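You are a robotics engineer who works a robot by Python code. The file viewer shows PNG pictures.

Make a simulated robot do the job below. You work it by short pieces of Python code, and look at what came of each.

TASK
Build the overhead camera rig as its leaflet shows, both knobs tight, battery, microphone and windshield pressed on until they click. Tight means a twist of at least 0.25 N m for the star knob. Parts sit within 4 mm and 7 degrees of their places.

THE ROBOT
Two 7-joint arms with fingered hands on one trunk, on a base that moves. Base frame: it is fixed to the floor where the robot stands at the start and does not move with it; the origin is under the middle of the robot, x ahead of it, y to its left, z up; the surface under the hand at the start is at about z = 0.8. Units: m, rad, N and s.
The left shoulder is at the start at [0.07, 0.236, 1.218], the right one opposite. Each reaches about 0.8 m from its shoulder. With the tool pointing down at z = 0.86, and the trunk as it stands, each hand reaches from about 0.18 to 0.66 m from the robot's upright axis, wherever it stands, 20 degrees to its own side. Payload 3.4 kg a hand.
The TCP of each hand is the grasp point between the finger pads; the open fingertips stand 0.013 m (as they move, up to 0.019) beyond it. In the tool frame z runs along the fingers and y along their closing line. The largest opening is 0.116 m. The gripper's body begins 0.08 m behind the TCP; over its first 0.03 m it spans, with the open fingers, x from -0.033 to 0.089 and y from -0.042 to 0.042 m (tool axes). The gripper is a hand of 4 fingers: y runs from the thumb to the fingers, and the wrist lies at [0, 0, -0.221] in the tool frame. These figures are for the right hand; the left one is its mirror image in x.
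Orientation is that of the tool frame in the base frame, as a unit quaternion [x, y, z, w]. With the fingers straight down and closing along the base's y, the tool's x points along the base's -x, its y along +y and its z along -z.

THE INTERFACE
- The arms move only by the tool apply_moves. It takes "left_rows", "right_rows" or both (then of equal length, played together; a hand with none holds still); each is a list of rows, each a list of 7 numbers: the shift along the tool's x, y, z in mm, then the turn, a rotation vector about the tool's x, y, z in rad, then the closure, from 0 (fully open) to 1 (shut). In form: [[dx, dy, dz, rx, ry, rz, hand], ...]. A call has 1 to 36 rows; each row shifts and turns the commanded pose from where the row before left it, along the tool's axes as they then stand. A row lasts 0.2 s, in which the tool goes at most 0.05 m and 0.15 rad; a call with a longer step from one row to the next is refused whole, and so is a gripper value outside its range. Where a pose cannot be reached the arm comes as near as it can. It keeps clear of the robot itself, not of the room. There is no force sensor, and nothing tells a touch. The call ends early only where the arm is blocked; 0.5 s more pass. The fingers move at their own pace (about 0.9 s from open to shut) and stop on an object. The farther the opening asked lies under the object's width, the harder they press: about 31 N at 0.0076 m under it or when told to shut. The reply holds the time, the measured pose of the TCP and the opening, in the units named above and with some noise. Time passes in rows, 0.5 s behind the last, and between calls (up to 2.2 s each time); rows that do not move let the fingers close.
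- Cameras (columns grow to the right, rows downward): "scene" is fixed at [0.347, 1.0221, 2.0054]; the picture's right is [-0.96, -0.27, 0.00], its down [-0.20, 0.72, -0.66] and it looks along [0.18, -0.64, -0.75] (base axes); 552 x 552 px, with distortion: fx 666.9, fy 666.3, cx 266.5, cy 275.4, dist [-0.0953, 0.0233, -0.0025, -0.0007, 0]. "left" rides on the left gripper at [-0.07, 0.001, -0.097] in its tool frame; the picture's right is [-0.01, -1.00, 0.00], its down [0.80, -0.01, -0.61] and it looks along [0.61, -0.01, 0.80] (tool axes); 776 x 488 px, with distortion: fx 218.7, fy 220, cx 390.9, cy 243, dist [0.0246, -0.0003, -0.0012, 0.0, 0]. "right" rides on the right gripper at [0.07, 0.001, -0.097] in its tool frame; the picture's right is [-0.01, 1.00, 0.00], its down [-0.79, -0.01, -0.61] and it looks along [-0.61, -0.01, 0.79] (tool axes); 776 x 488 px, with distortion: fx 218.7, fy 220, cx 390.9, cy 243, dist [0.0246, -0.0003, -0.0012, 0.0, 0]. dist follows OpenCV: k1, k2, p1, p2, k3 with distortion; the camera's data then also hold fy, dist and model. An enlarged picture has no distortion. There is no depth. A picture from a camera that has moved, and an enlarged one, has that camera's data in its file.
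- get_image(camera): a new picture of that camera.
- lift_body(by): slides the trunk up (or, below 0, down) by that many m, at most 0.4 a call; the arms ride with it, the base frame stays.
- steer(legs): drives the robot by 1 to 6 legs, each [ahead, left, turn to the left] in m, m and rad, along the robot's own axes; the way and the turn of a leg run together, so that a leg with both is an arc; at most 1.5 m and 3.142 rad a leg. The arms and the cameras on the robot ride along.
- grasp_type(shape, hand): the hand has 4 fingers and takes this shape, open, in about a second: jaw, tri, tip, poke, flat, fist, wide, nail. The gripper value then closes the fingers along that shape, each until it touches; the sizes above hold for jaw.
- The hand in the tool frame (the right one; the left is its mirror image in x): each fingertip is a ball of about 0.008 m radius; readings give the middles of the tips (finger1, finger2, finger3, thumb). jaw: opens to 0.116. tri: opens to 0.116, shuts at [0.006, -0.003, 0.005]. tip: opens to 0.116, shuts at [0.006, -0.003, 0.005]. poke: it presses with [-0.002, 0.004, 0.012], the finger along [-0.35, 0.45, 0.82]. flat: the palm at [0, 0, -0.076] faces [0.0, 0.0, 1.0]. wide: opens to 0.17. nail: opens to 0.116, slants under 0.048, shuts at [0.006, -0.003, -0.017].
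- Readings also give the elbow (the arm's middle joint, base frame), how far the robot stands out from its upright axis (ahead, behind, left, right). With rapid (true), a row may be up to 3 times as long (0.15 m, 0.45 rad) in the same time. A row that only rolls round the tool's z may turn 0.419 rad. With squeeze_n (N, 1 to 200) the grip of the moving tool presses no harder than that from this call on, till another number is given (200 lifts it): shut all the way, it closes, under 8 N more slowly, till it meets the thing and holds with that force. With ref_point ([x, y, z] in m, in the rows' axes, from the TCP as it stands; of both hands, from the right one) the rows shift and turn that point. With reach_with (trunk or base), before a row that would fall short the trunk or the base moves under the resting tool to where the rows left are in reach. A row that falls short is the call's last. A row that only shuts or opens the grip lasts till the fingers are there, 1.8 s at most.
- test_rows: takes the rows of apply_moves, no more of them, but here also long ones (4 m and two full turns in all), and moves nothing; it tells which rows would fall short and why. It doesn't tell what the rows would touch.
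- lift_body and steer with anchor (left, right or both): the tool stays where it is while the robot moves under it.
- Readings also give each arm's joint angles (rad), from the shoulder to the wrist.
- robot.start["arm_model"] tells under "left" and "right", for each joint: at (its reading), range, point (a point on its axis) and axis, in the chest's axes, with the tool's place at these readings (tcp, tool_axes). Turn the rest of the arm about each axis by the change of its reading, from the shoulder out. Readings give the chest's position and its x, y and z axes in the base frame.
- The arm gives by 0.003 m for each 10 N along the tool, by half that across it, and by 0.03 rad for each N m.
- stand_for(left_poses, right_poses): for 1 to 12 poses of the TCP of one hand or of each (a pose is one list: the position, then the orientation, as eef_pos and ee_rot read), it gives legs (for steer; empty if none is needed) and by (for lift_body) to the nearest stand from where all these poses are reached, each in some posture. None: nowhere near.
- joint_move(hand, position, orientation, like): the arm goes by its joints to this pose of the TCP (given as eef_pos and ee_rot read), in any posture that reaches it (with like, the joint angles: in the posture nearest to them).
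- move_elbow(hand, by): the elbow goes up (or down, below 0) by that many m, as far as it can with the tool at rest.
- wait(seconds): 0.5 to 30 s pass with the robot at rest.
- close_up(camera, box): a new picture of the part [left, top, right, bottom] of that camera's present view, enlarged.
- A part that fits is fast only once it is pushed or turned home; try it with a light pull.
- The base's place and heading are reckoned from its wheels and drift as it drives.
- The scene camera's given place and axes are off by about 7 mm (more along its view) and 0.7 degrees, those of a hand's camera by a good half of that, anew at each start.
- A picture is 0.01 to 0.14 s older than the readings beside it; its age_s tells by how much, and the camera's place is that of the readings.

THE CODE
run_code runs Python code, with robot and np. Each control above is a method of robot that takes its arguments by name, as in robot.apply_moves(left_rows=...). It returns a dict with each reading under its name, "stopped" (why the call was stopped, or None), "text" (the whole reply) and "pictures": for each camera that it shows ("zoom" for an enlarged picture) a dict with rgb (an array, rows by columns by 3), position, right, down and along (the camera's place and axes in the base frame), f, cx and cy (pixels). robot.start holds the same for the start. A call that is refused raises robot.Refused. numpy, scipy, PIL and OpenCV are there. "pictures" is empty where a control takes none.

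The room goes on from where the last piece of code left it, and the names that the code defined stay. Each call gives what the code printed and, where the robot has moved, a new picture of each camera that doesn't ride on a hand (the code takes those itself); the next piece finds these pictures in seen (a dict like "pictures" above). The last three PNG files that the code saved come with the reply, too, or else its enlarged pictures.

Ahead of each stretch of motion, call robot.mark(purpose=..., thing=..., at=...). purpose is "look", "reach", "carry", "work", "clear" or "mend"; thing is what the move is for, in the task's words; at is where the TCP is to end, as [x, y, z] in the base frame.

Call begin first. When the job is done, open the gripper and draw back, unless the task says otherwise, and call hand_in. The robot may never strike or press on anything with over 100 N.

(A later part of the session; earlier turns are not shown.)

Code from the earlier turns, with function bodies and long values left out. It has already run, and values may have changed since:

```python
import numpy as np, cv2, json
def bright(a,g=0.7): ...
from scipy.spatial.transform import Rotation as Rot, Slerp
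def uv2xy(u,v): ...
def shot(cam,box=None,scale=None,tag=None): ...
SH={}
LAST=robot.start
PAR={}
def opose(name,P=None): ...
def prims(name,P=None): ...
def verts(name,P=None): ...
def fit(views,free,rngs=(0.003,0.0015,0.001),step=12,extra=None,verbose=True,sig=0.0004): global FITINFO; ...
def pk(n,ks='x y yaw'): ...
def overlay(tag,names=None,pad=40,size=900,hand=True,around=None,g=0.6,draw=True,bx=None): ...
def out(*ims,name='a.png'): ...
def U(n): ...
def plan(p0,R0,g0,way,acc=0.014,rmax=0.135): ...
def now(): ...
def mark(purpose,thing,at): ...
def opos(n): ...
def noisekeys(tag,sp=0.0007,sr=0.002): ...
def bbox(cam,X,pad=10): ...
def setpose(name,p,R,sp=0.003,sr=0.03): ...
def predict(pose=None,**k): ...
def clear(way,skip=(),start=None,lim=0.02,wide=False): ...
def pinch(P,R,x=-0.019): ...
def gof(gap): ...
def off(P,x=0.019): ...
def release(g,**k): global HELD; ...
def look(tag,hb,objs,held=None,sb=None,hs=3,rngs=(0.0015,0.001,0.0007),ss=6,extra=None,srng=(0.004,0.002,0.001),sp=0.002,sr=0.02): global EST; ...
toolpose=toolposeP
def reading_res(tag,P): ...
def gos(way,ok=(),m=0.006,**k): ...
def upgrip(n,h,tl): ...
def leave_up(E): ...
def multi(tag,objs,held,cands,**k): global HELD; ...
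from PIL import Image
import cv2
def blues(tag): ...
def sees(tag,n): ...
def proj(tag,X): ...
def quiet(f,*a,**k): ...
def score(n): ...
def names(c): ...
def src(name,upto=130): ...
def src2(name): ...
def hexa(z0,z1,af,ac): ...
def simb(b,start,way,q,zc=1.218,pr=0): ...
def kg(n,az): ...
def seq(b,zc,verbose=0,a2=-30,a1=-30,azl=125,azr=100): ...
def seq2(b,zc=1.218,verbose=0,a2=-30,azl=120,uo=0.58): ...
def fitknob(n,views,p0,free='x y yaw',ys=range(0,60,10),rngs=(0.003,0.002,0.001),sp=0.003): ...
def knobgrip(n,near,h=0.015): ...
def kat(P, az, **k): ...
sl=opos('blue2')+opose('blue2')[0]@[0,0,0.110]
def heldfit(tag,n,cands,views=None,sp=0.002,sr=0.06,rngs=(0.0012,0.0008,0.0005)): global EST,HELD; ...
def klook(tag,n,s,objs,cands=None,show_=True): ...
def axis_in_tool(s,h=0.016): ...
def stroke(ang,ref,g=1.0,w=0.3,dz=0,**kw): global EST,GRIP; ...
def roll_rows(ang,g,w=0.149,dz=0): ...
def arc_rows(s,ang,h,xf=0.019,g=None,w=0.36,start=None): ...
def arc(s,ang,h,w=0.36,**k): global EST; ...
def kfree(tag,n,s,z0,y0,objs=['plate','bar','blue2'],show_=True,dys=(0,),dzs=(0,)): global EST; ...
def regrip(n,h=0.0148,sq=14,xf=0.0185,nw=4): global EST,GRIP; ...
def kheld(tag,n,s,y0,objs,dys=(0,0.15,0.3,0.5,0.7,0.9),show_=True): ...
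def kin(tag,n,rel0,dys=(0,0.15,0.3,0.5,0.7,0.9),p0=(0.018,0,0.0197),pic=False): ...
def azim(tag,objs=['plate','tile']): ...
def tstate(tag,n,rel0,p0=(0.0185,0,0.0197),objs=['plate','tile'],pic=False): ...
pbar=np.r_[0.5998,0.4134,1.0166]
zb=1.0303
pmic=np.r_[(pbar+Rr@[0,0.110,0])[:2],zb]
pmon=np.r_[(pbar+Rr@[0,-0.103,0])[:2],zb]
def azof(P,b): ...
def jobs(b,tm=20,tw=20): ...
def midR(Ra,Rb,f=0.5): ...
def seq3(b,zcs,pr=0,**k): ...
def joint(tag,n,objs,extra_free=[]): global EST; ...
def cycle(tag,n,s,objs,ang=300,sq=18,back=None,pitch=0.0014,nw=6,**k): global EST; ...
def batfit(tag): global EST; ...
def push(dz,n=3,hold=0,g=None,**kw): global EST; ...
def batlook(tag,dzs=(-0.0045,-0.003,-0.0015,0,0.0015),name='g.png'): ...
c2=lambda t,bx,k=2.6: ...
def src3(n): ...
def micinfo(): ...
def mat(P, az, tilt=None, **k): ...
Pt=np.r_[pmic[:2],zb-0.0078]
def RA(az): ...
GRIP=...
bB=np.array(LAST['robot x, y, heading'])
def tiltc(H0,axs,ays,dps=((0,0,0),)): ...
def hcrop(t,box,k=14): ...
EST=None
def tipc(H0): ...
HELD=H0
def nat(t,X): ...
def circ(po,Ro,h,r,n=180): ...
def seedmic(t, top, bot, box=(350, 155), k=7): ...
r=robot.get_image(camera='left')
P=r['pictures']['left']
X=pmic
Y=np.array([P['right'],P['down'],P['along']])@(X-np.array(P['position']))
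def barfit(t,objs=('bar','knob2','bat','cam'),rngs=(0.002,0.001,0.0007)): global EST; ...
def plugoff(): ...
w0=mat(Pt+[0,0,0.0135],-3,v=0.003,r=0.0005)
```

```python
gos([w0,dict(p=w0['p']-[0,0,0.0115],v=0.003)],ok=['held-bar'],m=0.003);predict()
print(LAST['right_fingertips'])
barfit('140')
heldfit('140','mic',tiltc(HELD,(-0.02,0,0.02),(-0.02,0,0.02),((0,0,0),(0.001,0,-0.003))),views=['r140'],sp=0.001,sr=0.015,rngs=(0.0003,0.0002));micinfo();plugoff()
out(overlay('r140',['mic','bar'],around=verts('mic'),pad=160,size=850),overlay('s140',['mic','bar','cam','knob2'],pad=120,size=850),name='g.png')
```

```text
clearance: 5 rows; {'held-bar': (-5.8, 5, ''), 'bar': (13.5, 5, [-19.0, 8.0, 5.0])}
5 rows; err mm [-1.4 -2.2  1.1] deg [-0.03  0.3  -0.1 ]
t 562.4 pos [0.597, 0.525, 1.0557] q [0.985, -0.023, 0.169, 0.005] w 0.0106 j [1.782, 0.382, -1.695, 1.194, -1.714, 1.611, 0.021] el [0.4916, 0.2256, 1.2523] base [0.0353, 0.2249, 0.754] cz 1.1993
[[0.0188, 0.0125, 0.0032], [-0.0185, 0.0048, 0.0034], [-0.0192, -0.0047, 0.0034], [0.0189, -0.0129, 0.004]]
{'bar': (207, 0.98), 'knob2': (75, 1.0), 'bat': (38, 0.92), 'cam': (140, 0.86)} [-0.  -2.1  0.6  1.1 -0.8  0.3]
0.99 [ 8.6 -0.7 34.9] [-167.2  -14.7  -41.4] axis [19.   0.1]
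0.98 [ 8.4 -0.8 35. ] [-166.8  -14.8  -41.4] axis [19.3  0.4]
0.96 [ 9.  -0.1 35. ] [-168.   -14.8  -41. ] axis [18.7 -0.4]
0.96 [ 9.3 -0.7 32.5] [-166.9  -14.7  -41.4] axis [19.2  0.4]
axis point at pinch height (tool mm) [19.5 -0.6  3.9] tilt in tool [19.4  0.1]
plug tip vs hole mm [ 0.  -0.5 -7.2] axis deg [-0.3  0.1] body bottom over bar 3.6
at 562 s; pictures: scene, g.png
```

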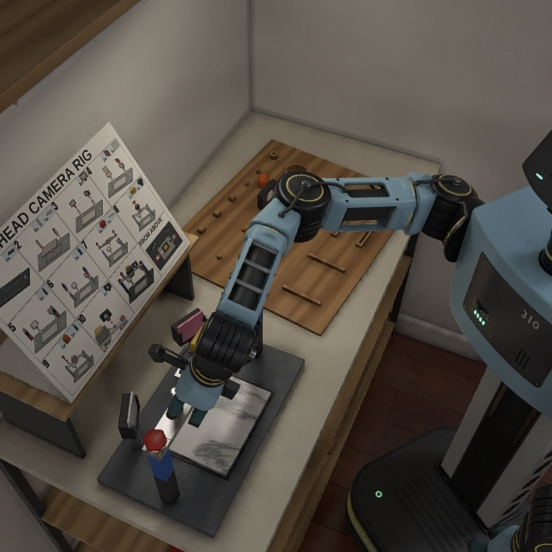

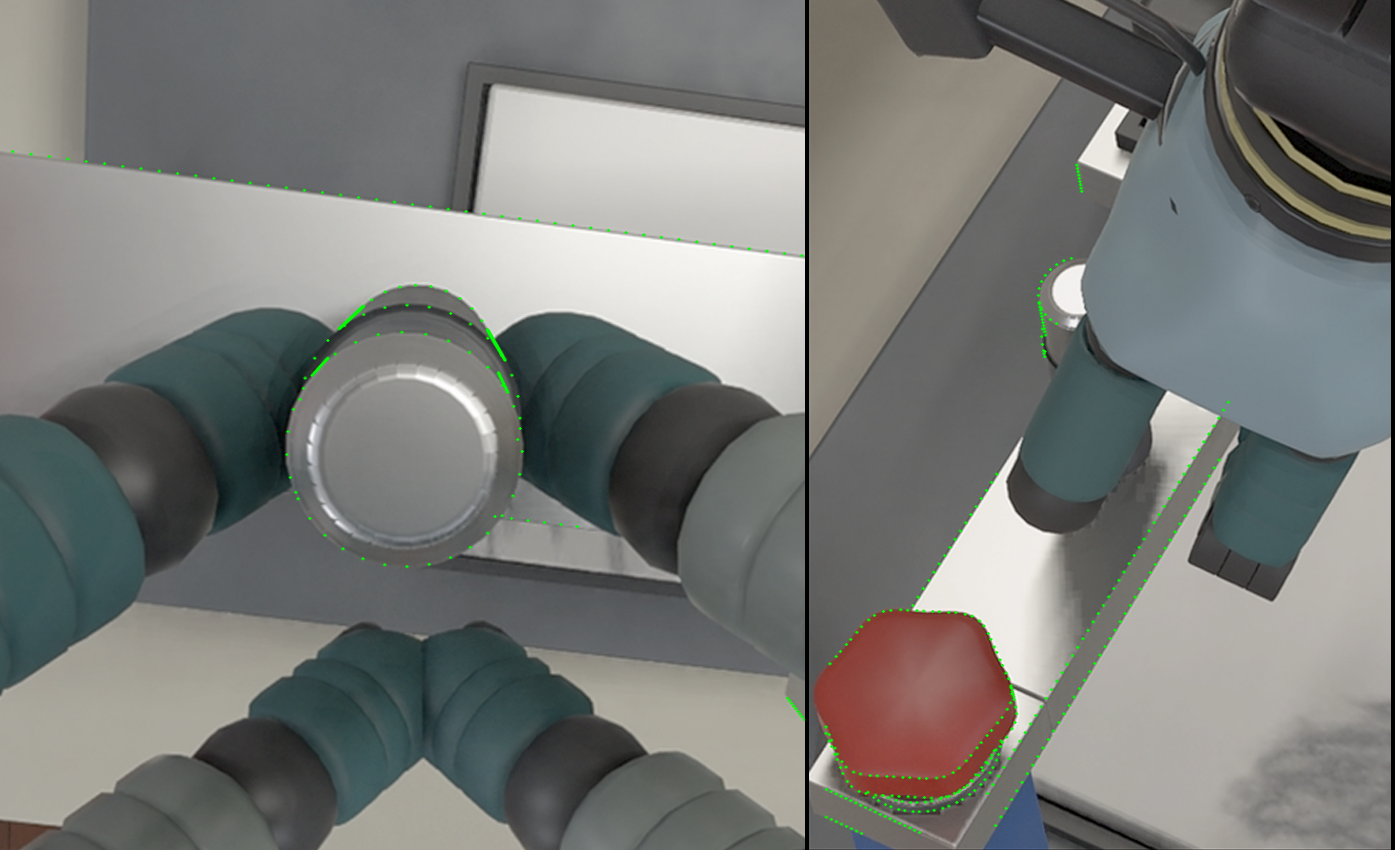

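```python
mark('work','microphone',now()[0]-[0,0,0.003])
zs=[LAST['right_eef_pos'][2]]
push(0.005,3);zs.append(LAST['right_eef_pos'][2])
barfit('141')
heldfit('141','mic',tiltc(HELD,(0,),(-0.02,0,0.02),((0,0,0),(0.0005,0,-0.0015))),views=['r141'],sp=0.001,sr=0.015,rngs=(0.0003,0.0002));micinfo();plugoff()
push(0.005,3);zs.append(LAST['right_eef_pos'][2])
barfit('142')
heldfit('142','mic',tiltc(HELD,(0,),(-0.02,0,0.02),((0,0,0),(0.0005,0,-0.0015))),views=['r142'],sp=0.001,sr=0.015,rngs=(0.0003,0.0002));micinfo();plugoff()
print(zs)
out(overlay('r142',['mic','bar'],around=verts('mic'),pad=160,size=850),overlay('s142',['mic','bar','cam','knob2'],pad=120,size=850),name='g.png')
```

```text
asked 5.0 went down 2.2 t None [[0.0188, 0.0125, 0.0032], [-0.0185, 0.0048, 0.0034], [-0.0192, -0.0047, 0.0034], [0.0179, -0.0138, 0.0031]]
{'bar': (210, 0.4), 'knob2': (75, 0.72), 'bat': (31, 0.97), 'cam': (134, 0.91)} [-1.1  0.  -1.   1.2 -0.1  0.3]
1.0 [ 8.3 -0.6 33.5] [-166.8  -15.3  -41.5] axis [19.7  0. ]
0.99 [ 8.1 -0.6 33.7] [-166.5  -15.3  -41.7] axis [19.9  0.1]
0.99 [ 7.9 -0.6 34.5] [-166.8  -15.2  -41.5] axis [19.6  0.1]
0.96 [ 7.7 -0.7 34.8] [-166.5  -15.3  -41.7] axis [19.9  0.2]
axis point at pinch height (tool mm) [19.6 -0.6  2.7] tilt in tool [20.1  0. ]
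plug tip vs hole mm [-0.9  0.3 -7.9] axis deg [0.4 0. ] body bottom over bar 2.9
asked 5.0 went down 0.7 t None [[0.0188, 0.0125, 0.0032], [-0.0185, 0.0048, 0.0034], [-0.0192, -0.0047, 0.0034], [0.0179, -0.0138, 0.0031]]
{'bar': (208, 0.98), 'knob2': (75, 0.96), 'bat': (29, 0.97), 'cam': (130, 0.81)} [-0.1 -3.2  0.5  1.3 -0.   1.2]
0.98 [ 8.4 -0.7 33.2] [-166.8  -15.5  -41.6] axis [19.8 -0. ]
0.97 [ 8.3 -0.7 33.5] [-166.5  -15.5  -41.6] axis [20.   0.1]
0.95 [ 8.4 -0.4 31.8] [-166.4  -16.2  -41.6] axis [20.6 -0.2]
0.94 [ 8.9 -0.7 32. ] [-166.7  -15.4  -41.6] axis [19.8  0. ]
axis point at pinch height (tool mm) [19.8 -0.7  2.5] tilt in tool [20.3 -0. ]
plug tip vs hole mm [ 0.2 -0.1 -9.2] axis deg [-0.1 -0.2] body bottom over bar 1.6
[1.0557, 1.0535, 1.0528]
at 565 s; pictures: scene, g.png
```

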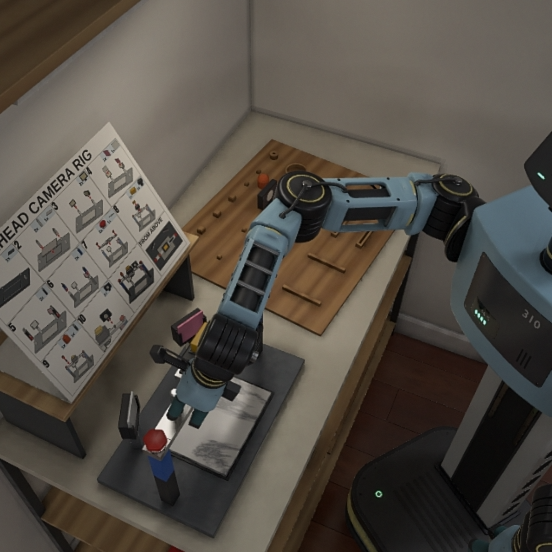

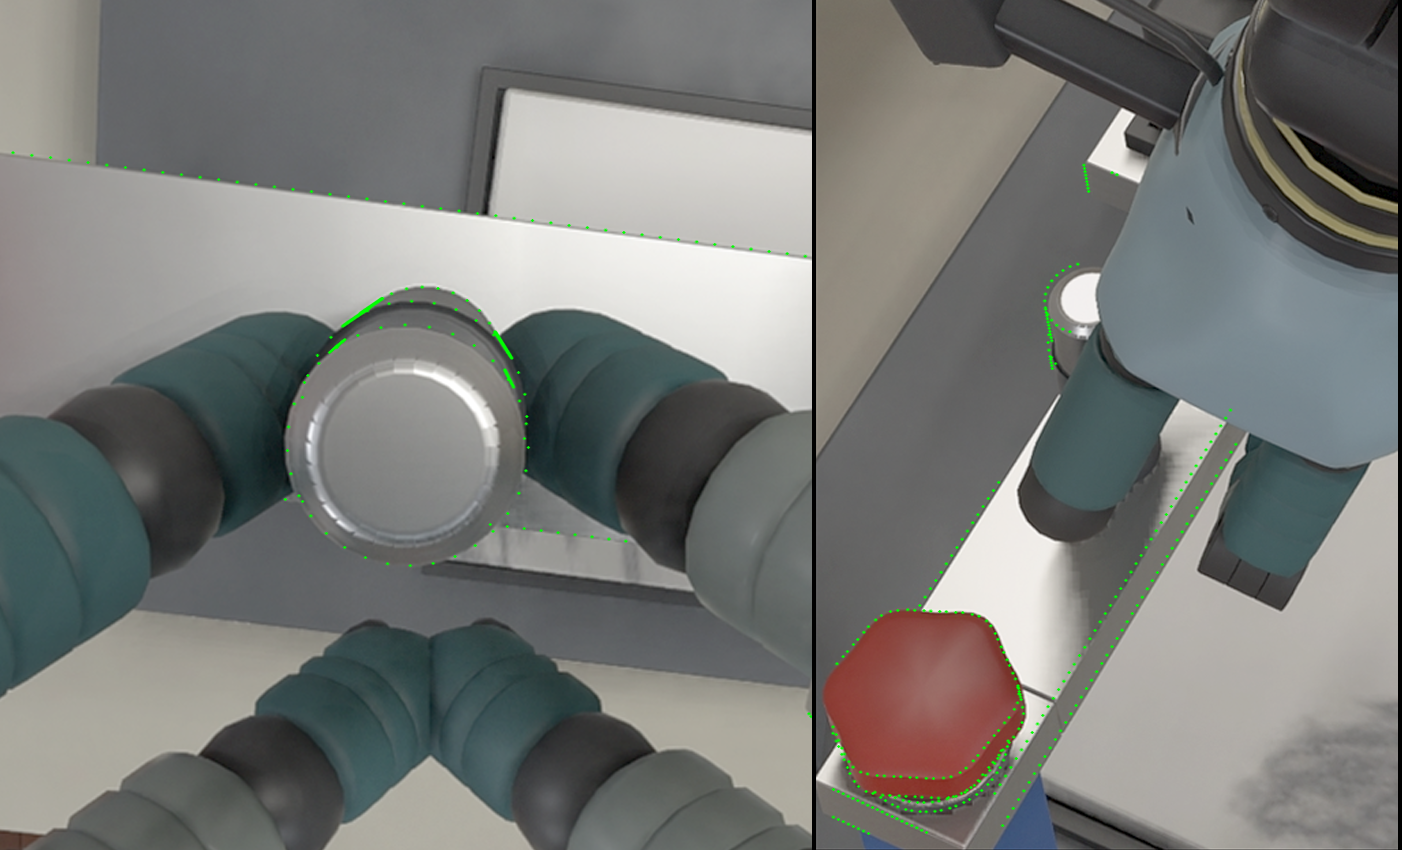

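```python
push(0.0025,2);zs.append(LAST['right_eef_pos'][2])
print(zs)
push(-0.0095,3);zs.append(LAST['right_eef_pos'][2])
barfit('143')
heldfit('143','mic',tiltc(HELD,(0,),(-0.02,0,0.02),((0,0,0),(0.0005,0,-0.0015),(-0.0005,0,0.0015))),views=['r143'],sp=0.001,sr=0.015,rngs=(0.0003,0.0002));micinfo();plugoff()
print(zs)
out(overlay('r143',['mic','bar'],around=verts('mic'),pad=160,size=850),overlay('s143',['mic','bar','cam','knob2'],pad=120,size=850),name='g.png')
```

```text
asked 2.5 went down 0.7 t None [[0.0188, 0.0125, 0.0032], [-0.0185, 0.0048, 0.0034], [-0.0192, -0.0047, 0.0034], [0.0191, -0.0128, 0.0034]]
[1.0557, 1.0535, 1.0528, 1.0521]
asked -9.5 went down -0.8 t None [[0.0188, 0.0125, 0.0032], [-0.0185, 0.0048, 0.0034], [-0.0192, -0.0047, 0.0034], [0.0191, -0.0128, 0.0034]]
{'bar': (209, 0.98), 'knob2': (75, 0.93), 'bat': (31, 0.94), 'cam': (132, 0.98)} [-0.5 -2.3 -1.3  0.9  0.  -0.1]
0.99 [ 8.2 -0.5 33.5] [-166.7  -15.3  -41.7] axis [19.8  0. ]
0.97 [ 8.6 -0.5 32.3] [-166.7  -15.4  -41.7] axis [19.8 -0. ]
0.97 [ 7.9 -0.5 34.4] [-166.9  -15.3  -41.5] axis [19.6 -0. ]
0.93 [ 8.  -0.4 33.3] [-166.5  -16.4  -41.8] axis [20.7 -0.5]
axis point at pinch height (tool mm) [19.5 -0.5  2.7] tilt in tool [20.2  0.1]
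plug tip vs hole mm [ 0.2 -0.1 -8.5] axis deg [0.2 0.1] body bottom over bar 2.3
[1.0557, 1.0535, 1.0528, 1.0521, 1.0529]
at 566 s; pictures: scene, g.png
```

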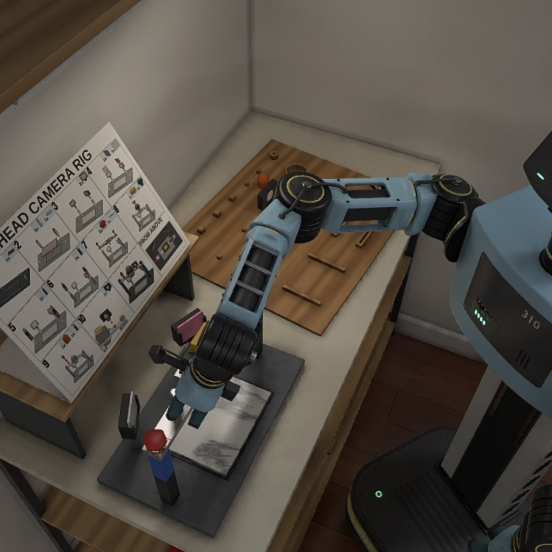

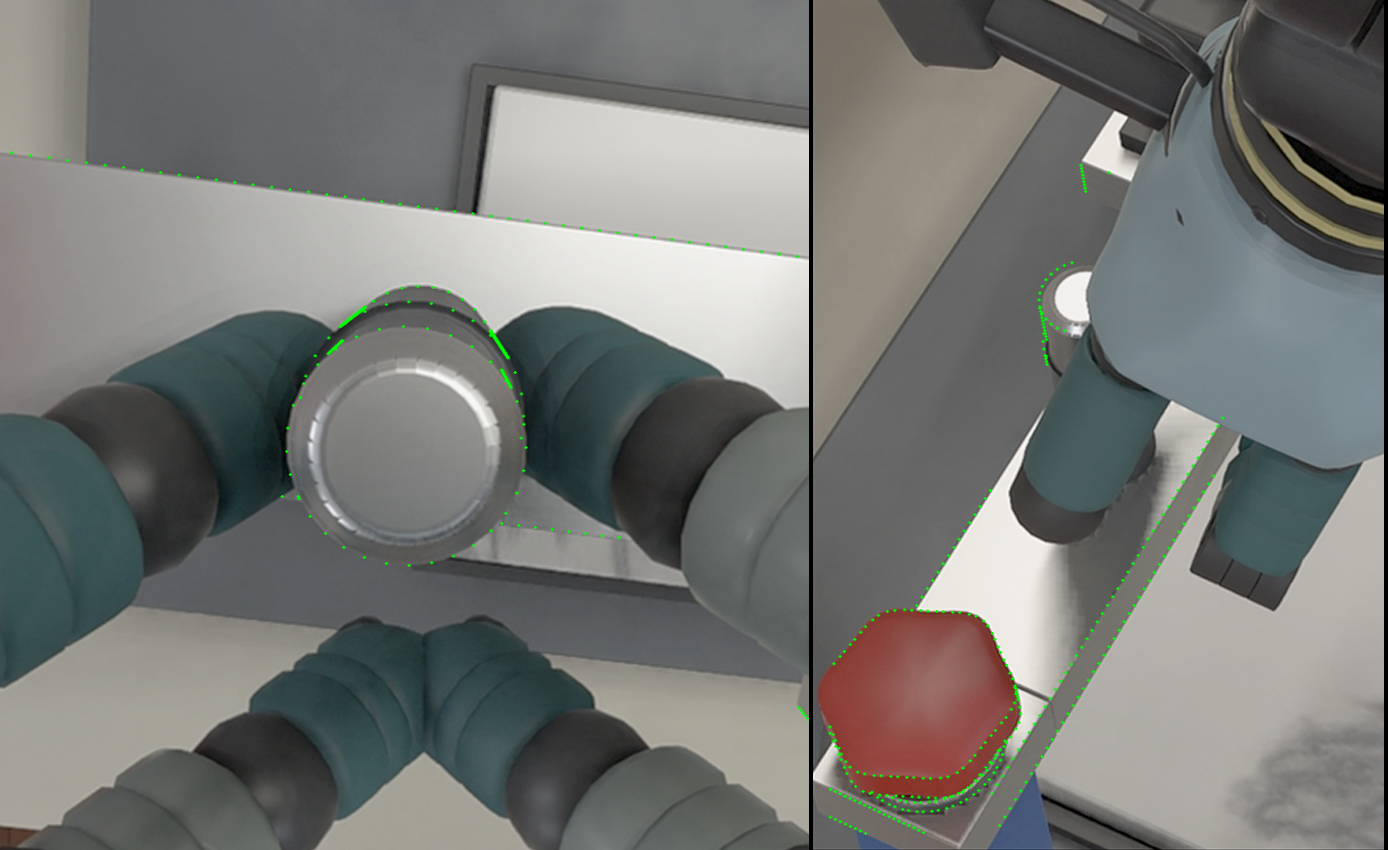

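```python
push(-0.004,2);zs.append(LAST['right_eef_pos'][2])
shot('right',[130,0,650,460],3,'r144');shot('scene',bbox('scene',np.array([pmic+[0,0,0.11],pmic+[0,0,-0.02],sl,pbar]),14),6,'s144')
print(zs)
def flick(a,b,bx,k=2):
    A=cv2.cvtColor(SH[a]['rgb'],cv2.COLOR_RGB2GRAY);B=cv2.cvtColor(SH[b]['rgb'],cv2.COLOR_RGB2GRAY)
    I=np.dstack([A,B,B])[bx[1]:bx[3],bx[0]:bx[2]];return bright(cv2.resize(I,None,fx=k,fy=k,interpolation=cv2.INTER_CUBIC),0.7)
print(SH['s143']['rgb'].shape,SH['s144']['rgb'].shape,SH['r144']['rgb'].shape)
h,w=SH['s144']['rgb'].shape[:2]
out(flick('s143','s144',[0,0,w,h],1.0),flick('r143','r144',[200,350,1300,950],0.9),name='g.png')
```

```text
asked -4.0 went down -0.6 t None [[0.0188, 0.0125, 0.0032], [-0.0185, 0.0048, 0.0034], [-0.0192, -0.0047, 0.0034], [0.018, -0.0129, 0.0024]]
[1.0557, 1.0535, 1.0528, 1.0521, 1.0529, 1.0535]
(660, 492, 3) (660, 492, 3) (1380, 1560, 3)
at 567 s; pictures: scene, g.png
```

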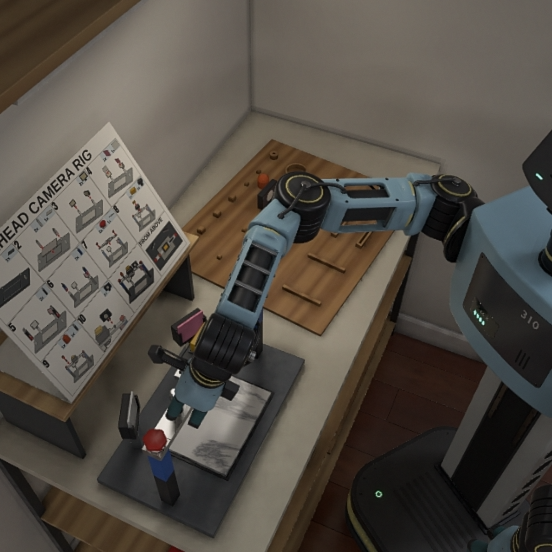

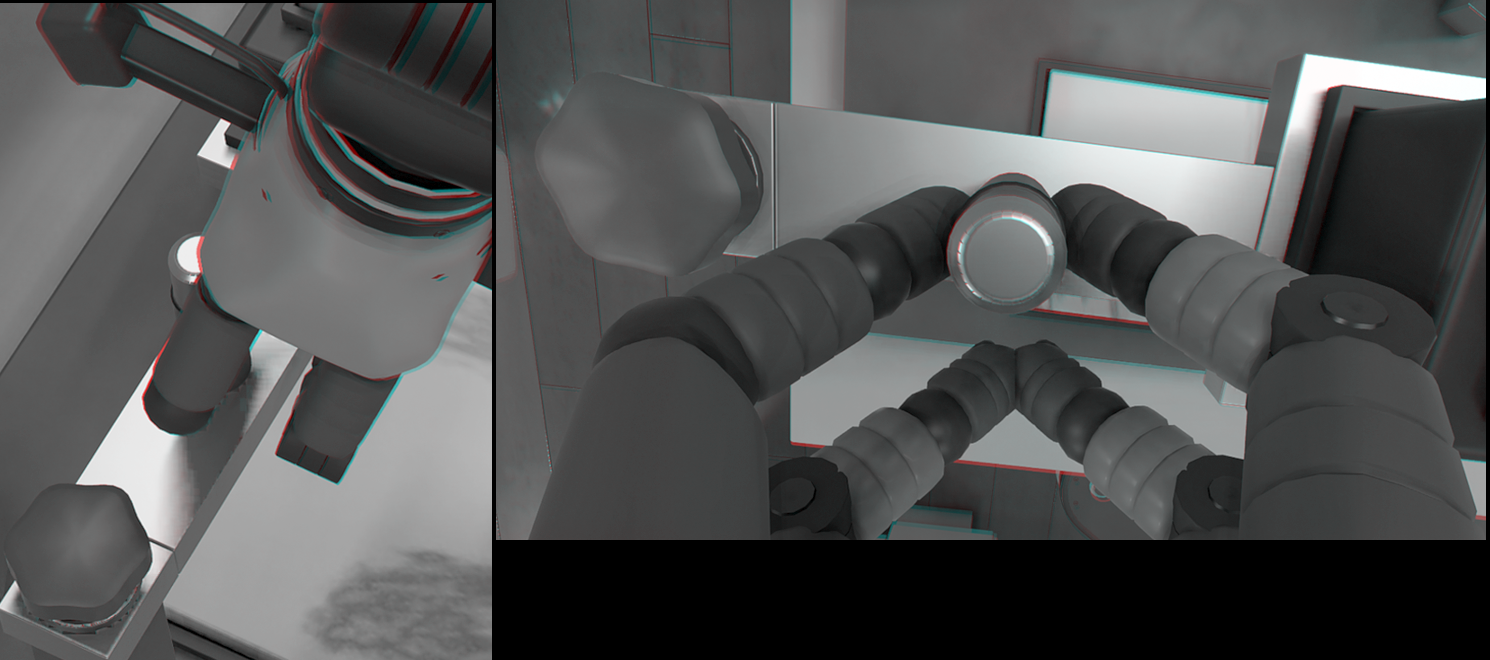

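```python
R0=Rot.from_quat(SH['r139']['rd']['right_ee_rot']);j0=np.array(SH['r140']['rd']['right_joint angles'])
for t in ('139','140','141','142','143','144'):
    rd=SH['r'+t]['rd'];print(t,rd['right_eef_pos'],np.round(np.degrees((Rot.from_quat(rd['right_ee_rot'])*R0.inv()).as_rotvec()),2),np.round(np.array(rd['right_joint angles'])-j0,3),rd['chest position'][2])
for t in ('141','142','143'):
    print(t,np.round(np.degrees(Rot.from_matrix(toolpose('r'+t)[1]@toolpose('r140')[1].T).as_rotvec()),2))
```

```text
139 [0.5977, 0.5263, 1.0696] [0. 0. 0.] [ 0.021 -0.008  0.009 -0.018  0.012  0.023 -0.014] 1.1993
140 [0.597, 0.525, 1.0557] [0. 0. 0.] [0. 0. 0. 0. 0. 0. 0.] 1.1993
141 [0.5978, 0.5254, 1.0535] [ 0.18 -0.34  0.27] [-0.005  0.002 -0.003  0.002 -0.007 -0.009  0.002] 1.1987
142 [0.5976, 0.5263, 1.0528] [ 0.32 -0.7   0.06] [-0.007  0.002 -0.005  0.005 -0.014 -0.014  0.007] 1.1987
143 [0.5984, 0.5272, 1.0529] [-0.03 -0.34  0.11] [-0.005 -0.002 -0.003 -0.004 -0.007 -0.005  0.   ] 1.1982
144 [0.5987, 0.5265, 1.0535] [-0.13  0.    0.09] [-0.004  0.    -0.001 -0.002 -0.002 -0.002 -0.002] 1.1985
141 [ 0.15 -0.1  -0.01]
142 [ 0.39 -0.73 -0.05]
143 [ 0.09 -0.32  0.01]
at 567 s; pictures: none, as the robot has not moved
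```

```python
push(-0.0025,2);zs.append(LAST['right_eef_pos'][2])
shot('right',[130,0,650,460],3,'r145');shot('scene',bbox('scene',np.array([pmic+[0,0,0.11],pmic+[0,0,-0.02],sl,pbar]),14),6,'s145')
rd=LAST;print(zs,rd['right_eef_pos'],np.round(np.degrees((Rot.from_quat(rd['right_ee_rot'])*R0.inv()).as_rotvec()),2),np.round(np.array(rd['right_joint angles'])-j0,3),rd['chest position'][2])
out(flick('s143','s145',[0,0,w,h],1.2),flick('r143','r145',[200,350,1300,950],0.9),name='g.png')
```

```text
asked -2.5 went down -1.7 t None [[0.0188, 0.0125, 0.0032], [-0.0185, 0.0048, 0.0034], [-0.0192, -0.0047, 0.0034], [0.018, -0.0129, 0.0024]]
[1.0557, 1.0535, 1.0528, 1.0521, 1.0529, 1.0535, 1.0552] [0.5994, 0.5252, 1.0552] [-0.13  0.25  0.09] [ 0.     0.     0.004 -0.004  0.004  0.003 -0.004] 1.2004
at 568 s; pictures: scene, g.png
```

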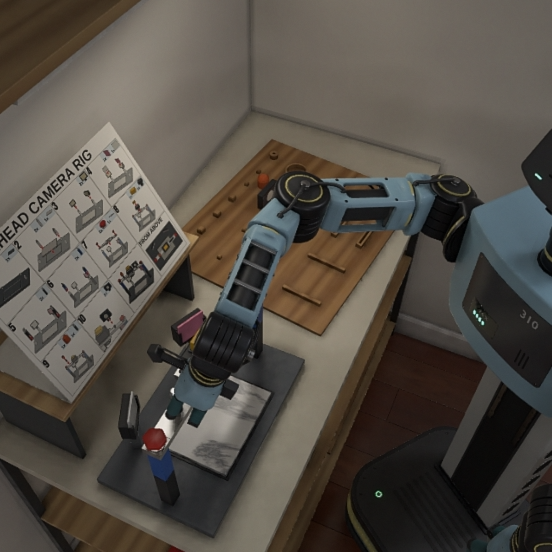

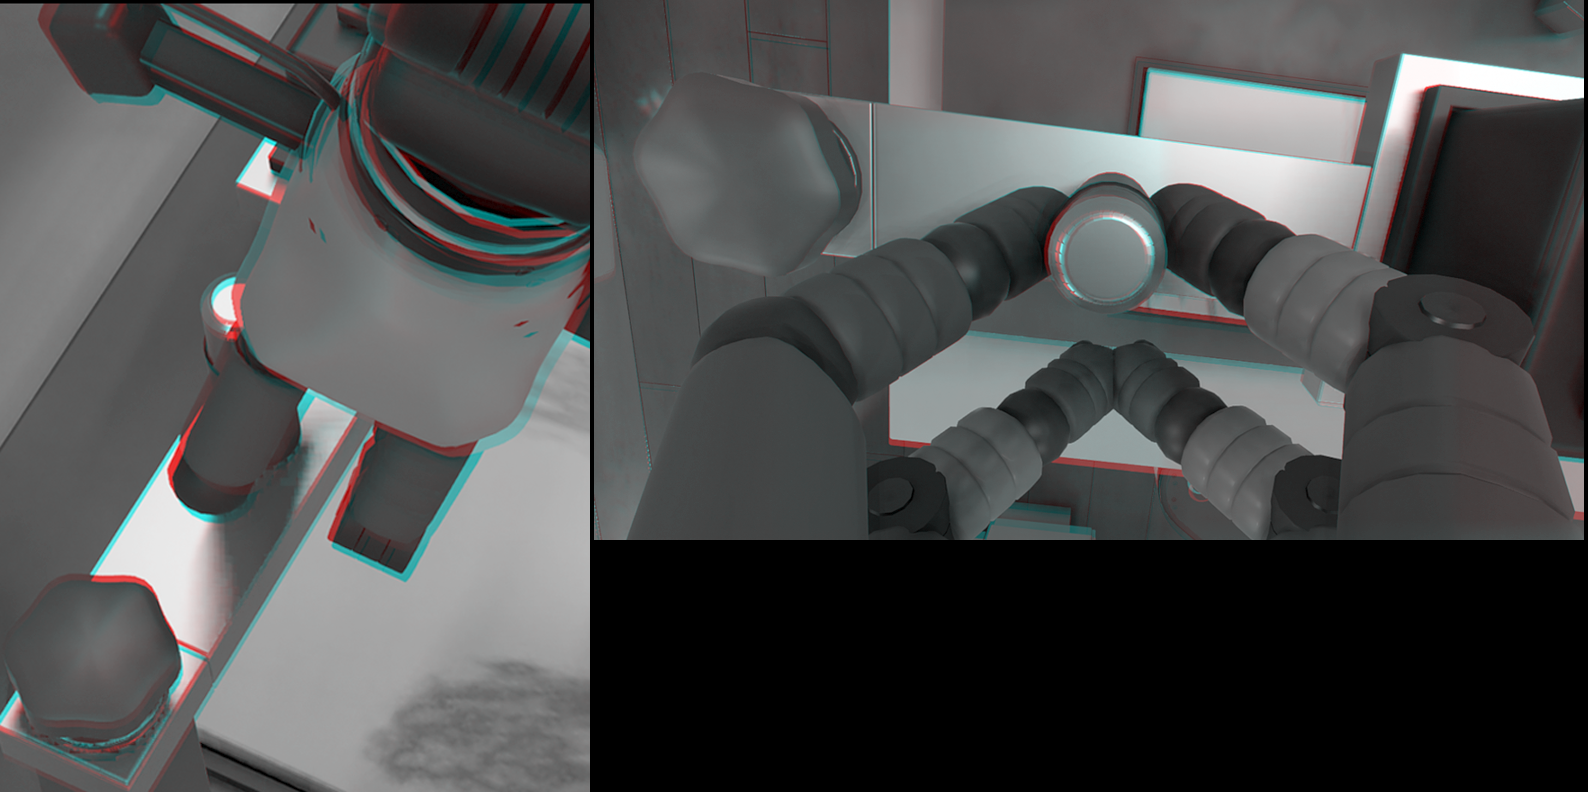

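```python
push(0.0055,3);zs.append(LAST['right_eef_pos'][2])
barfit('146')
out(flick('s143','s146',[0,0,w,h],1.2),flick('r143','r146',[200,350,1300,950],0.9),name='g.png')
for q in prims('wind'):
    V=q['V']-opos('wind');n=q['n'];print('wind prim z',V[0,2].round(4),V[-1,2].round(4),'r',np.linalg.norm(V[0,:2]).round(4),np.linalg.norm(V[-1,:2]).round(4))
print(opos('wind'),opos('mon'),opose('mon')[0],pmon)
for q in prims('mon'):
    V=(q['V']-opos('mon'))@opose('mon')[0];print('mon',V.min(0).round(4),V.max(0).round(4))
```

```text
asked 5.5 went down 1.8 t None [[0.0188, 0.0125, 0.0032], [-0.0185, 0.0048, 0.0034], [-0.0192, -0.0047, 0.0034], [0.018, -0.0129, 0.0024]]
{'bar': (211, 0.97), 'knob2': (75, 0.97), 'bat': (31, 1.0), 'cam': (131, 0.98)} [ 0.  -1.7  1.1  0.4  0.   0.1]
wind prim z 0.0 0.0248 r 0.0159 0.0159
wind prim z 0.0248 0.0341 r 0.0159 0.009
[ 0.6908 -0.298   0.8082] [ 0.6604 -0.2235  0.8082] [[ 0.9574  0.2887  0.    ]
 [-0.2887  0.9574  0.    ]
 [ 0.      0.      1.    ]] [0.5814 0.3121 1.0303]
mon [-0.01 -0.01  0.  ] [0.01  0.01  0.017]
mon [-0.0074 -0.0365  0.017 ] [0.0074 0.0365 0.0637]
at 569 s; pictures: scene, g.png
```

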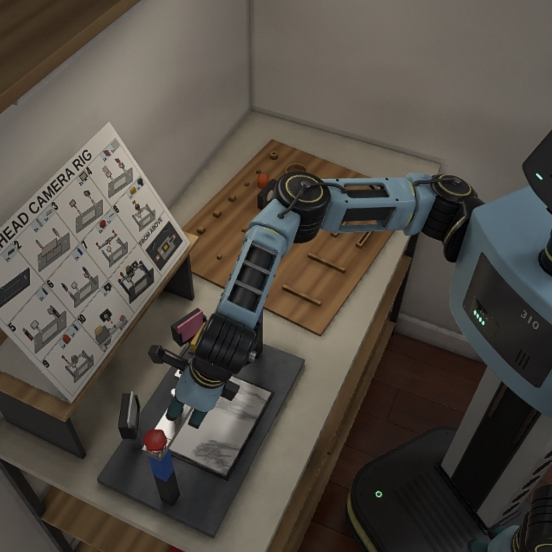

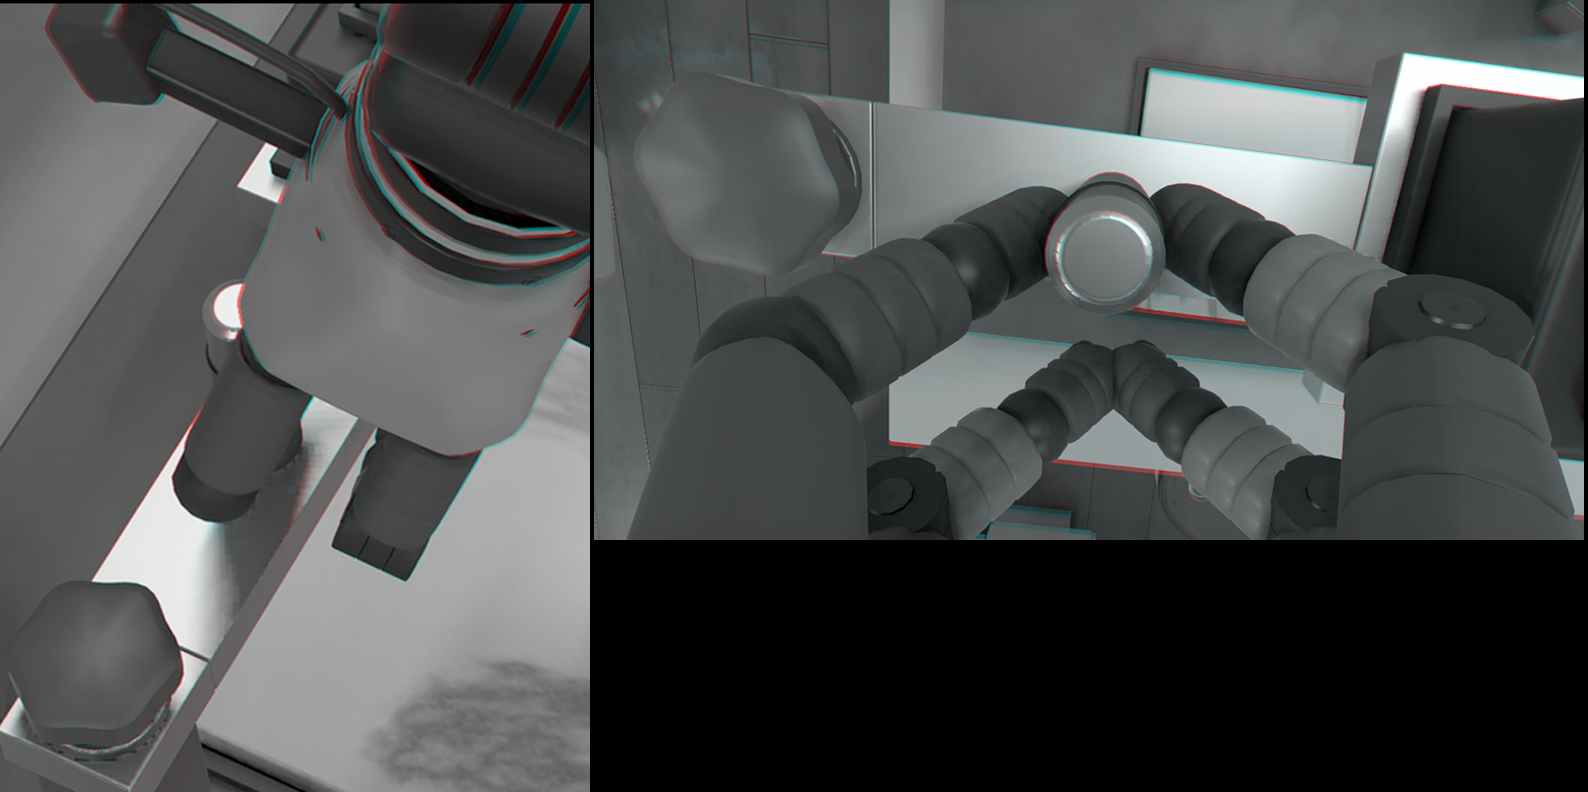

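```python
setpose('mic',Pt,np.eye(3),sp=0.001,sr=0.01);Hs=HELD;HELD=None
p,R=EST;q0=np.array(LAST['right_joint angles']);pw=opos('wind').copy()
GR=GRIP;GRIP=gof(0.032)
hw=0.0145
Rg=RA(-35);pg=pinch(pw+[0,0,hw],Rg,-0.019)
way=[dict(p=p+[-0.002,0,0.02],R=R,r=0.01),dict(p=np.r_[uv2xy(0.445,0.61)[:2],1.105],R=RA(-3),r=0.04),dict(p=np.r_[uv2xy(0.425,0.47)[:2],1.105],R=RA(-6),r=0.05),dict(p=np.r_[uv2xy(0.50,0.35)[:2],1.105],R=RA(-10),r=0.06),
     dict(p=np.r_[uv2xy(0.60,0.13)[:2],1.06],R=RA(-18),r=0.12,g=gof(0.052)),dict(p=pg+[-0.012,0.012,0.10],R=Rg,r=0.04),dict(p=pg+[0,0,0.055],R=Rg)]
b=clear(way+[dict(p=pg)],lim=0.04)
q,st,worst,mg,dq=simb(bB,(p,R),way+[dict(p=pg)],q0,zc=1.2,pr=4);print(worst,mg,dq)
rows,Ps=plan(p,R,GRIP,way);print(len(rows));print(robot.test_rows(right_rows=rows[:36])['text'][:300])
Pw=np.r_[pmic[:2],zb+0.041+hw]
w4=[dict(p=st[0]+[0,0,0.08],R=st[1],r=0.03),dict(p=np.r_[uv2xy(0.62,0.13)[:2],1.08],R=RA(-18),r=0.12),dict(p=np.r_[uv2xy(0.52,0.35)[:2],1.11],R=RA(-10),r=0.06),dict(p=pinch(np.r_[uv2xy(0.517,0.50)[:2],1.145],RA(-5),-0.019),R=RA(-5),r=0.05),dict(p=pinch(Pw+[0,0,0.036],RA(-3),-0.019),R=RA(-3),r=0.01),dict(p=pinch(Pw+[0,0,-0.01],RA(-3),-0.019))]
q,st,worst,mg,dq=simb(bB,st,w4,q,zc=1.2,pr=4);print(worst,mg,dq)
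GRIP=GR;HELD=Hs
```

```text
clearance: 29 rows; {'blue2': (36.3, 1, [19.0, -27.0, -1.0]), 'bar': (14.5, 1, [-19.0, 24.0, 5.0]), 'cam': (16.0, 1, [-19.0, 47.0, -39.0]), 'mic': (6.1, 1, [19.0, -24.0, 5.0]), 'bat': (27.3, 1, [19.0, 47.0, -39.0]), 'knob2': (20.2, 1, [19.0, -27.0, -1.0]), 'knob1': (21.2, 12, [-19.0, -27.0, 5.0]), 'blue1': (28.5, 12, [-19.0, -27.0, 5.0]), 'wind': (4.1, 29, [-19.0, 34.0, 5.0]), 'tray': (6.1, 29, [-19.0, 34.0, 5.0]), 'mon': (24.7, 29, [-19.0, -33.0, -67.0])}
4 [0.531 0.479 1.105] [ 1.88  0.52 -1.64  1.54 -1.64  1.75  0.23] 0.0
8 [0.525 0.329 1.105] [ 1.95  1.03 -1.61  2.1  -1.59  1.84  0.34] 0.0
12 [0.573 0.183 1.091] [ 1.99  1.6  -1.62  2.28 -1.7   1.88  0.02] 0.0
16 [0.61  0.036 1.058] [ 1.97  2.07 -1.61  2.23 -1.87  1.8  -0.43] 0.0
20 [ 0.646 -0.107  1.009] [ 1.94  2.26 -1.66  1.92 -1.98  1.59 -0.77] 0.0
24 [ 0.68  -0.248  0.953] [ 1.97  2.19 -1.76  1.35 -1.99  1.35 -1.06] 0.0001
28 [ 0.704 -0.307  0.846] [ 2.3   1.98 -2.31  0.71 -1.81  1.   -1.31] 0.0
29 [ 0.704 -0.307  0.834] [ 2.37  1.97 -2.39  0.67 -1.79  0.98 -1.33] 0.0001
0.00013697437328312386 [0.5965 0.2985 0.1802 0.2173 0.8567 0.1292 1.669 ] 0.21237522115614405
27
every row is in reach
right fingertips at the last pose, as now bent (base frame): [[0.711, -0.324, 0.889], [0.686, -0.297, 0.876], [0.692, -0.289, 0.876], [0.725, -0.302, 0.888]]
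4 [ 0.696 -0.27   0.933] [ 1.96  2.1  -1.84  1.16 -1.92  1.24 -1.13] 0.0
8 [ 0.666 -0.134  1.002] [ 1.88  2.21 -1.66  1.77 -1.96  1.51 -0.83] 0.0
12 [0.635 0.006 1.065] [ 1.9   2.06 -1.55  2.1  -1.86  1.76 -0.53] 0.0
16 [0.599 0.154 1.097] [ 1.92  1.66 -1.54  2.21 -1.73  1.88 -0.12] 0.0
20 [0.588 0.305 1.126] [ 1.92  1.12 -1.55  1.95 -1.66  1.88  0.09] 0.0
24 [0.623 0.453 1.146] [ 1.89  0.57 -1.57  1.28 -1.72  1.79 -0.09] 0.0001
28 [0.636 0.521 1.087] [ 1.77  0.33 -1.62  0.94 -1.77  1.64 -0.18] 0.0002
0.00018163960666657016 [0.6738 0.3537 0.2643 0.304  0.8957 0.1232 1.6903] 0.2301327337335235
at 569 s; pictures: scene
```

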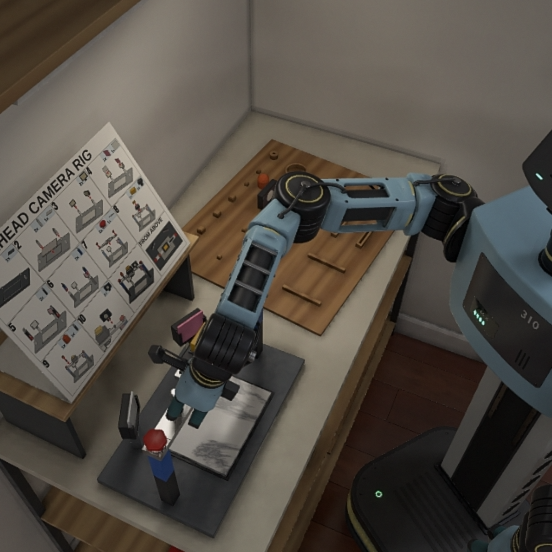

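```python
mark('clear','microphone',way[1]['p'])
release(gof(0.032),n=1);EST=None
setpose('mic',Pt,np.eye(3),sp=0.001,sr=0.01)
p,R=now();way[0]=dict(p=p+[-0.002,0,0.02],R=R,r=0.01)
mark('reach','windshield',pg)
gos(way,ok=['mic'],m=0.008)
look('147',[180,0,600,460],['wind','mon'],srng=(0.004,0.002,0.001))
Pk=pw+[0,0,hw];off(Pk,-0.019)
shot('scene',bbox('scene',np.array([pmic+[0,0,0.11],pmic+[0,0,-0.02],sl,pbar]),14),6,'s147')
out(overlay('r147',['wind','mon'],pad=160,size=850),overlay('s147',['mic','bar','cam','knob2','bat'],pad=120,size=850),name='g.png')
```

```text
w 0.0329 tips [[0.0189, 0.0244, 0.0047], [-0.0187, 0.0242, 0.0045], [-0.0192, -0.0236, 0.0057], [0.0172, -0.0246, 0.004]] pos [0.5969, 0.5247, 1.0528]
clearance: 27 rows; {'bar': (15.0, 1, [-19.0, 24.0, 5.0]), 'cam': (15.0, 1, [-19.0, 47.0, -39.0]), 'mic': (3.6, 1, [19.0, -24.0, 5.0])}
drift fix [-1.8  1.9 -4.3]
27 rows; err mm [-0.3 -2.3  0.4] deg [ 0.08  0.3  -0.01]
t 575.9 pos [0.7059, -0.304, 0.8893] q [0.94, -0.294, 0.163, 0.052] w 0.0521 j [2.053, 2.026, -2.023, 0.901, -1.834, 1.105, -1.243] el [0.3653, -0.1407, 1.1419] base [0.0353, 0.2249, 0.754] cz 1.2002
{'r:wind': (59, 0.88), 'r:mon': (119, 0.87)}
noise [ 1.8 -0.9  2.6  1.4  1.   0.6] tool [ 0.7043 -0.3071  0.8881]
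pinch offset (tool axes, mm) [-18.3   0.4  51.1]
at 576 s; pictures: scene, g.png
```

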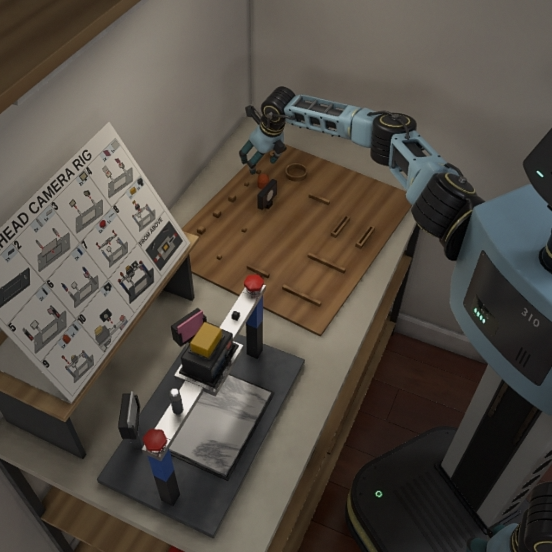

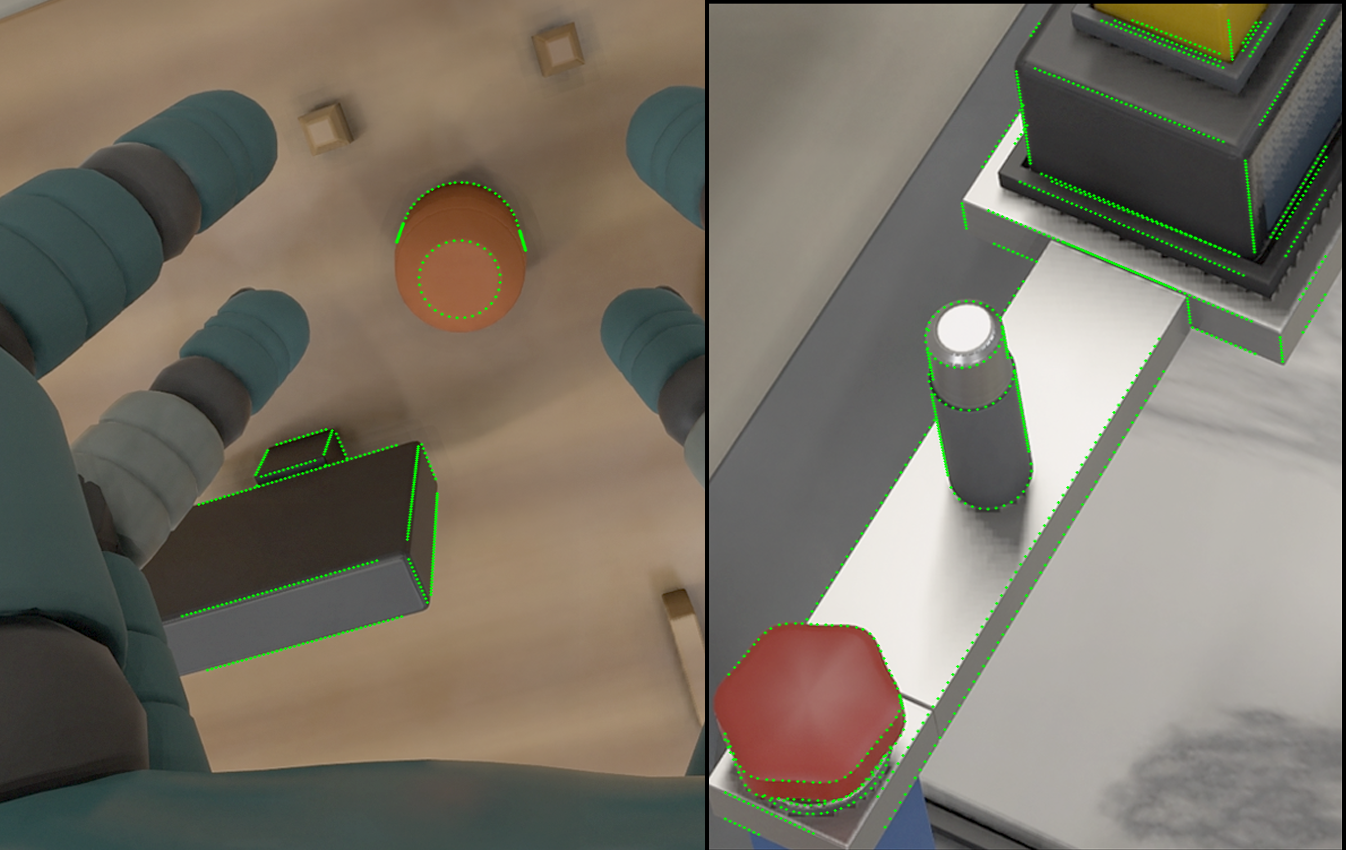

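```python
gos([dict(p=pg+[0,0,0.02],R=Rg,v=0.02,r=0),dict(p=pg,R=Rg,v=0.011,g=gof(0.046))],ok=['wind'],m=0.004)
look('148',[180,0,600,460],['wind','mon'],srng=(0.003,0.0015,0.0007))
setpose('wind',opos('wind'),np.eye(3),sp=0.001,sr=0.01);quiet(fit,{'r148':['wind']},pk('wind','x y'),rngs=(0.001,0.0005),step=6);print(score('wind'),1000*(opos('wind')-pw))
Pk=opos('wind')+[0,0,hw];off(Pk,-0.019)
out(overlay('r148',['wind','mon'],around=verts('wind'),pad=200,size=850),name='g.png')
```

```text
clearance: 5 rows; {'wind': (2.0, 5, [-19.0, -31.0, 5.0]), 'tray': (6.1, 5, [-19.0, 31.0, 5.0])}
5 rows; err mm [-1.4 -1.3  0.2] deg [ 0.19 -0.23 -0.19]
t 578.2 pos [0.7048, -0.303, 0.8341] q [0.939, -0.296, 0.167, 0.05] w 0.0456 j [2.222, 2.012, -2.283, 0.787, -1.782, 0.972, -1.278] el [0.3743, -0.1304, 1.127] base [0.0353, 0.2249, 0.754] cz 1.1986
{'r:wind': (67, 0.94), 'r:mon': (70, 0.94)}
noise [ 0.5 -0.6  0.   0.5  1.3 -0.3] tool [ 0.703  -0.3063  0.8338]
0.96 [ 0.0081 -0.0489  0.    ]
pinch offset (tool axes, mm) [1.4 0.3 0.3]
at 578 s; pictures: scene, g.png
```

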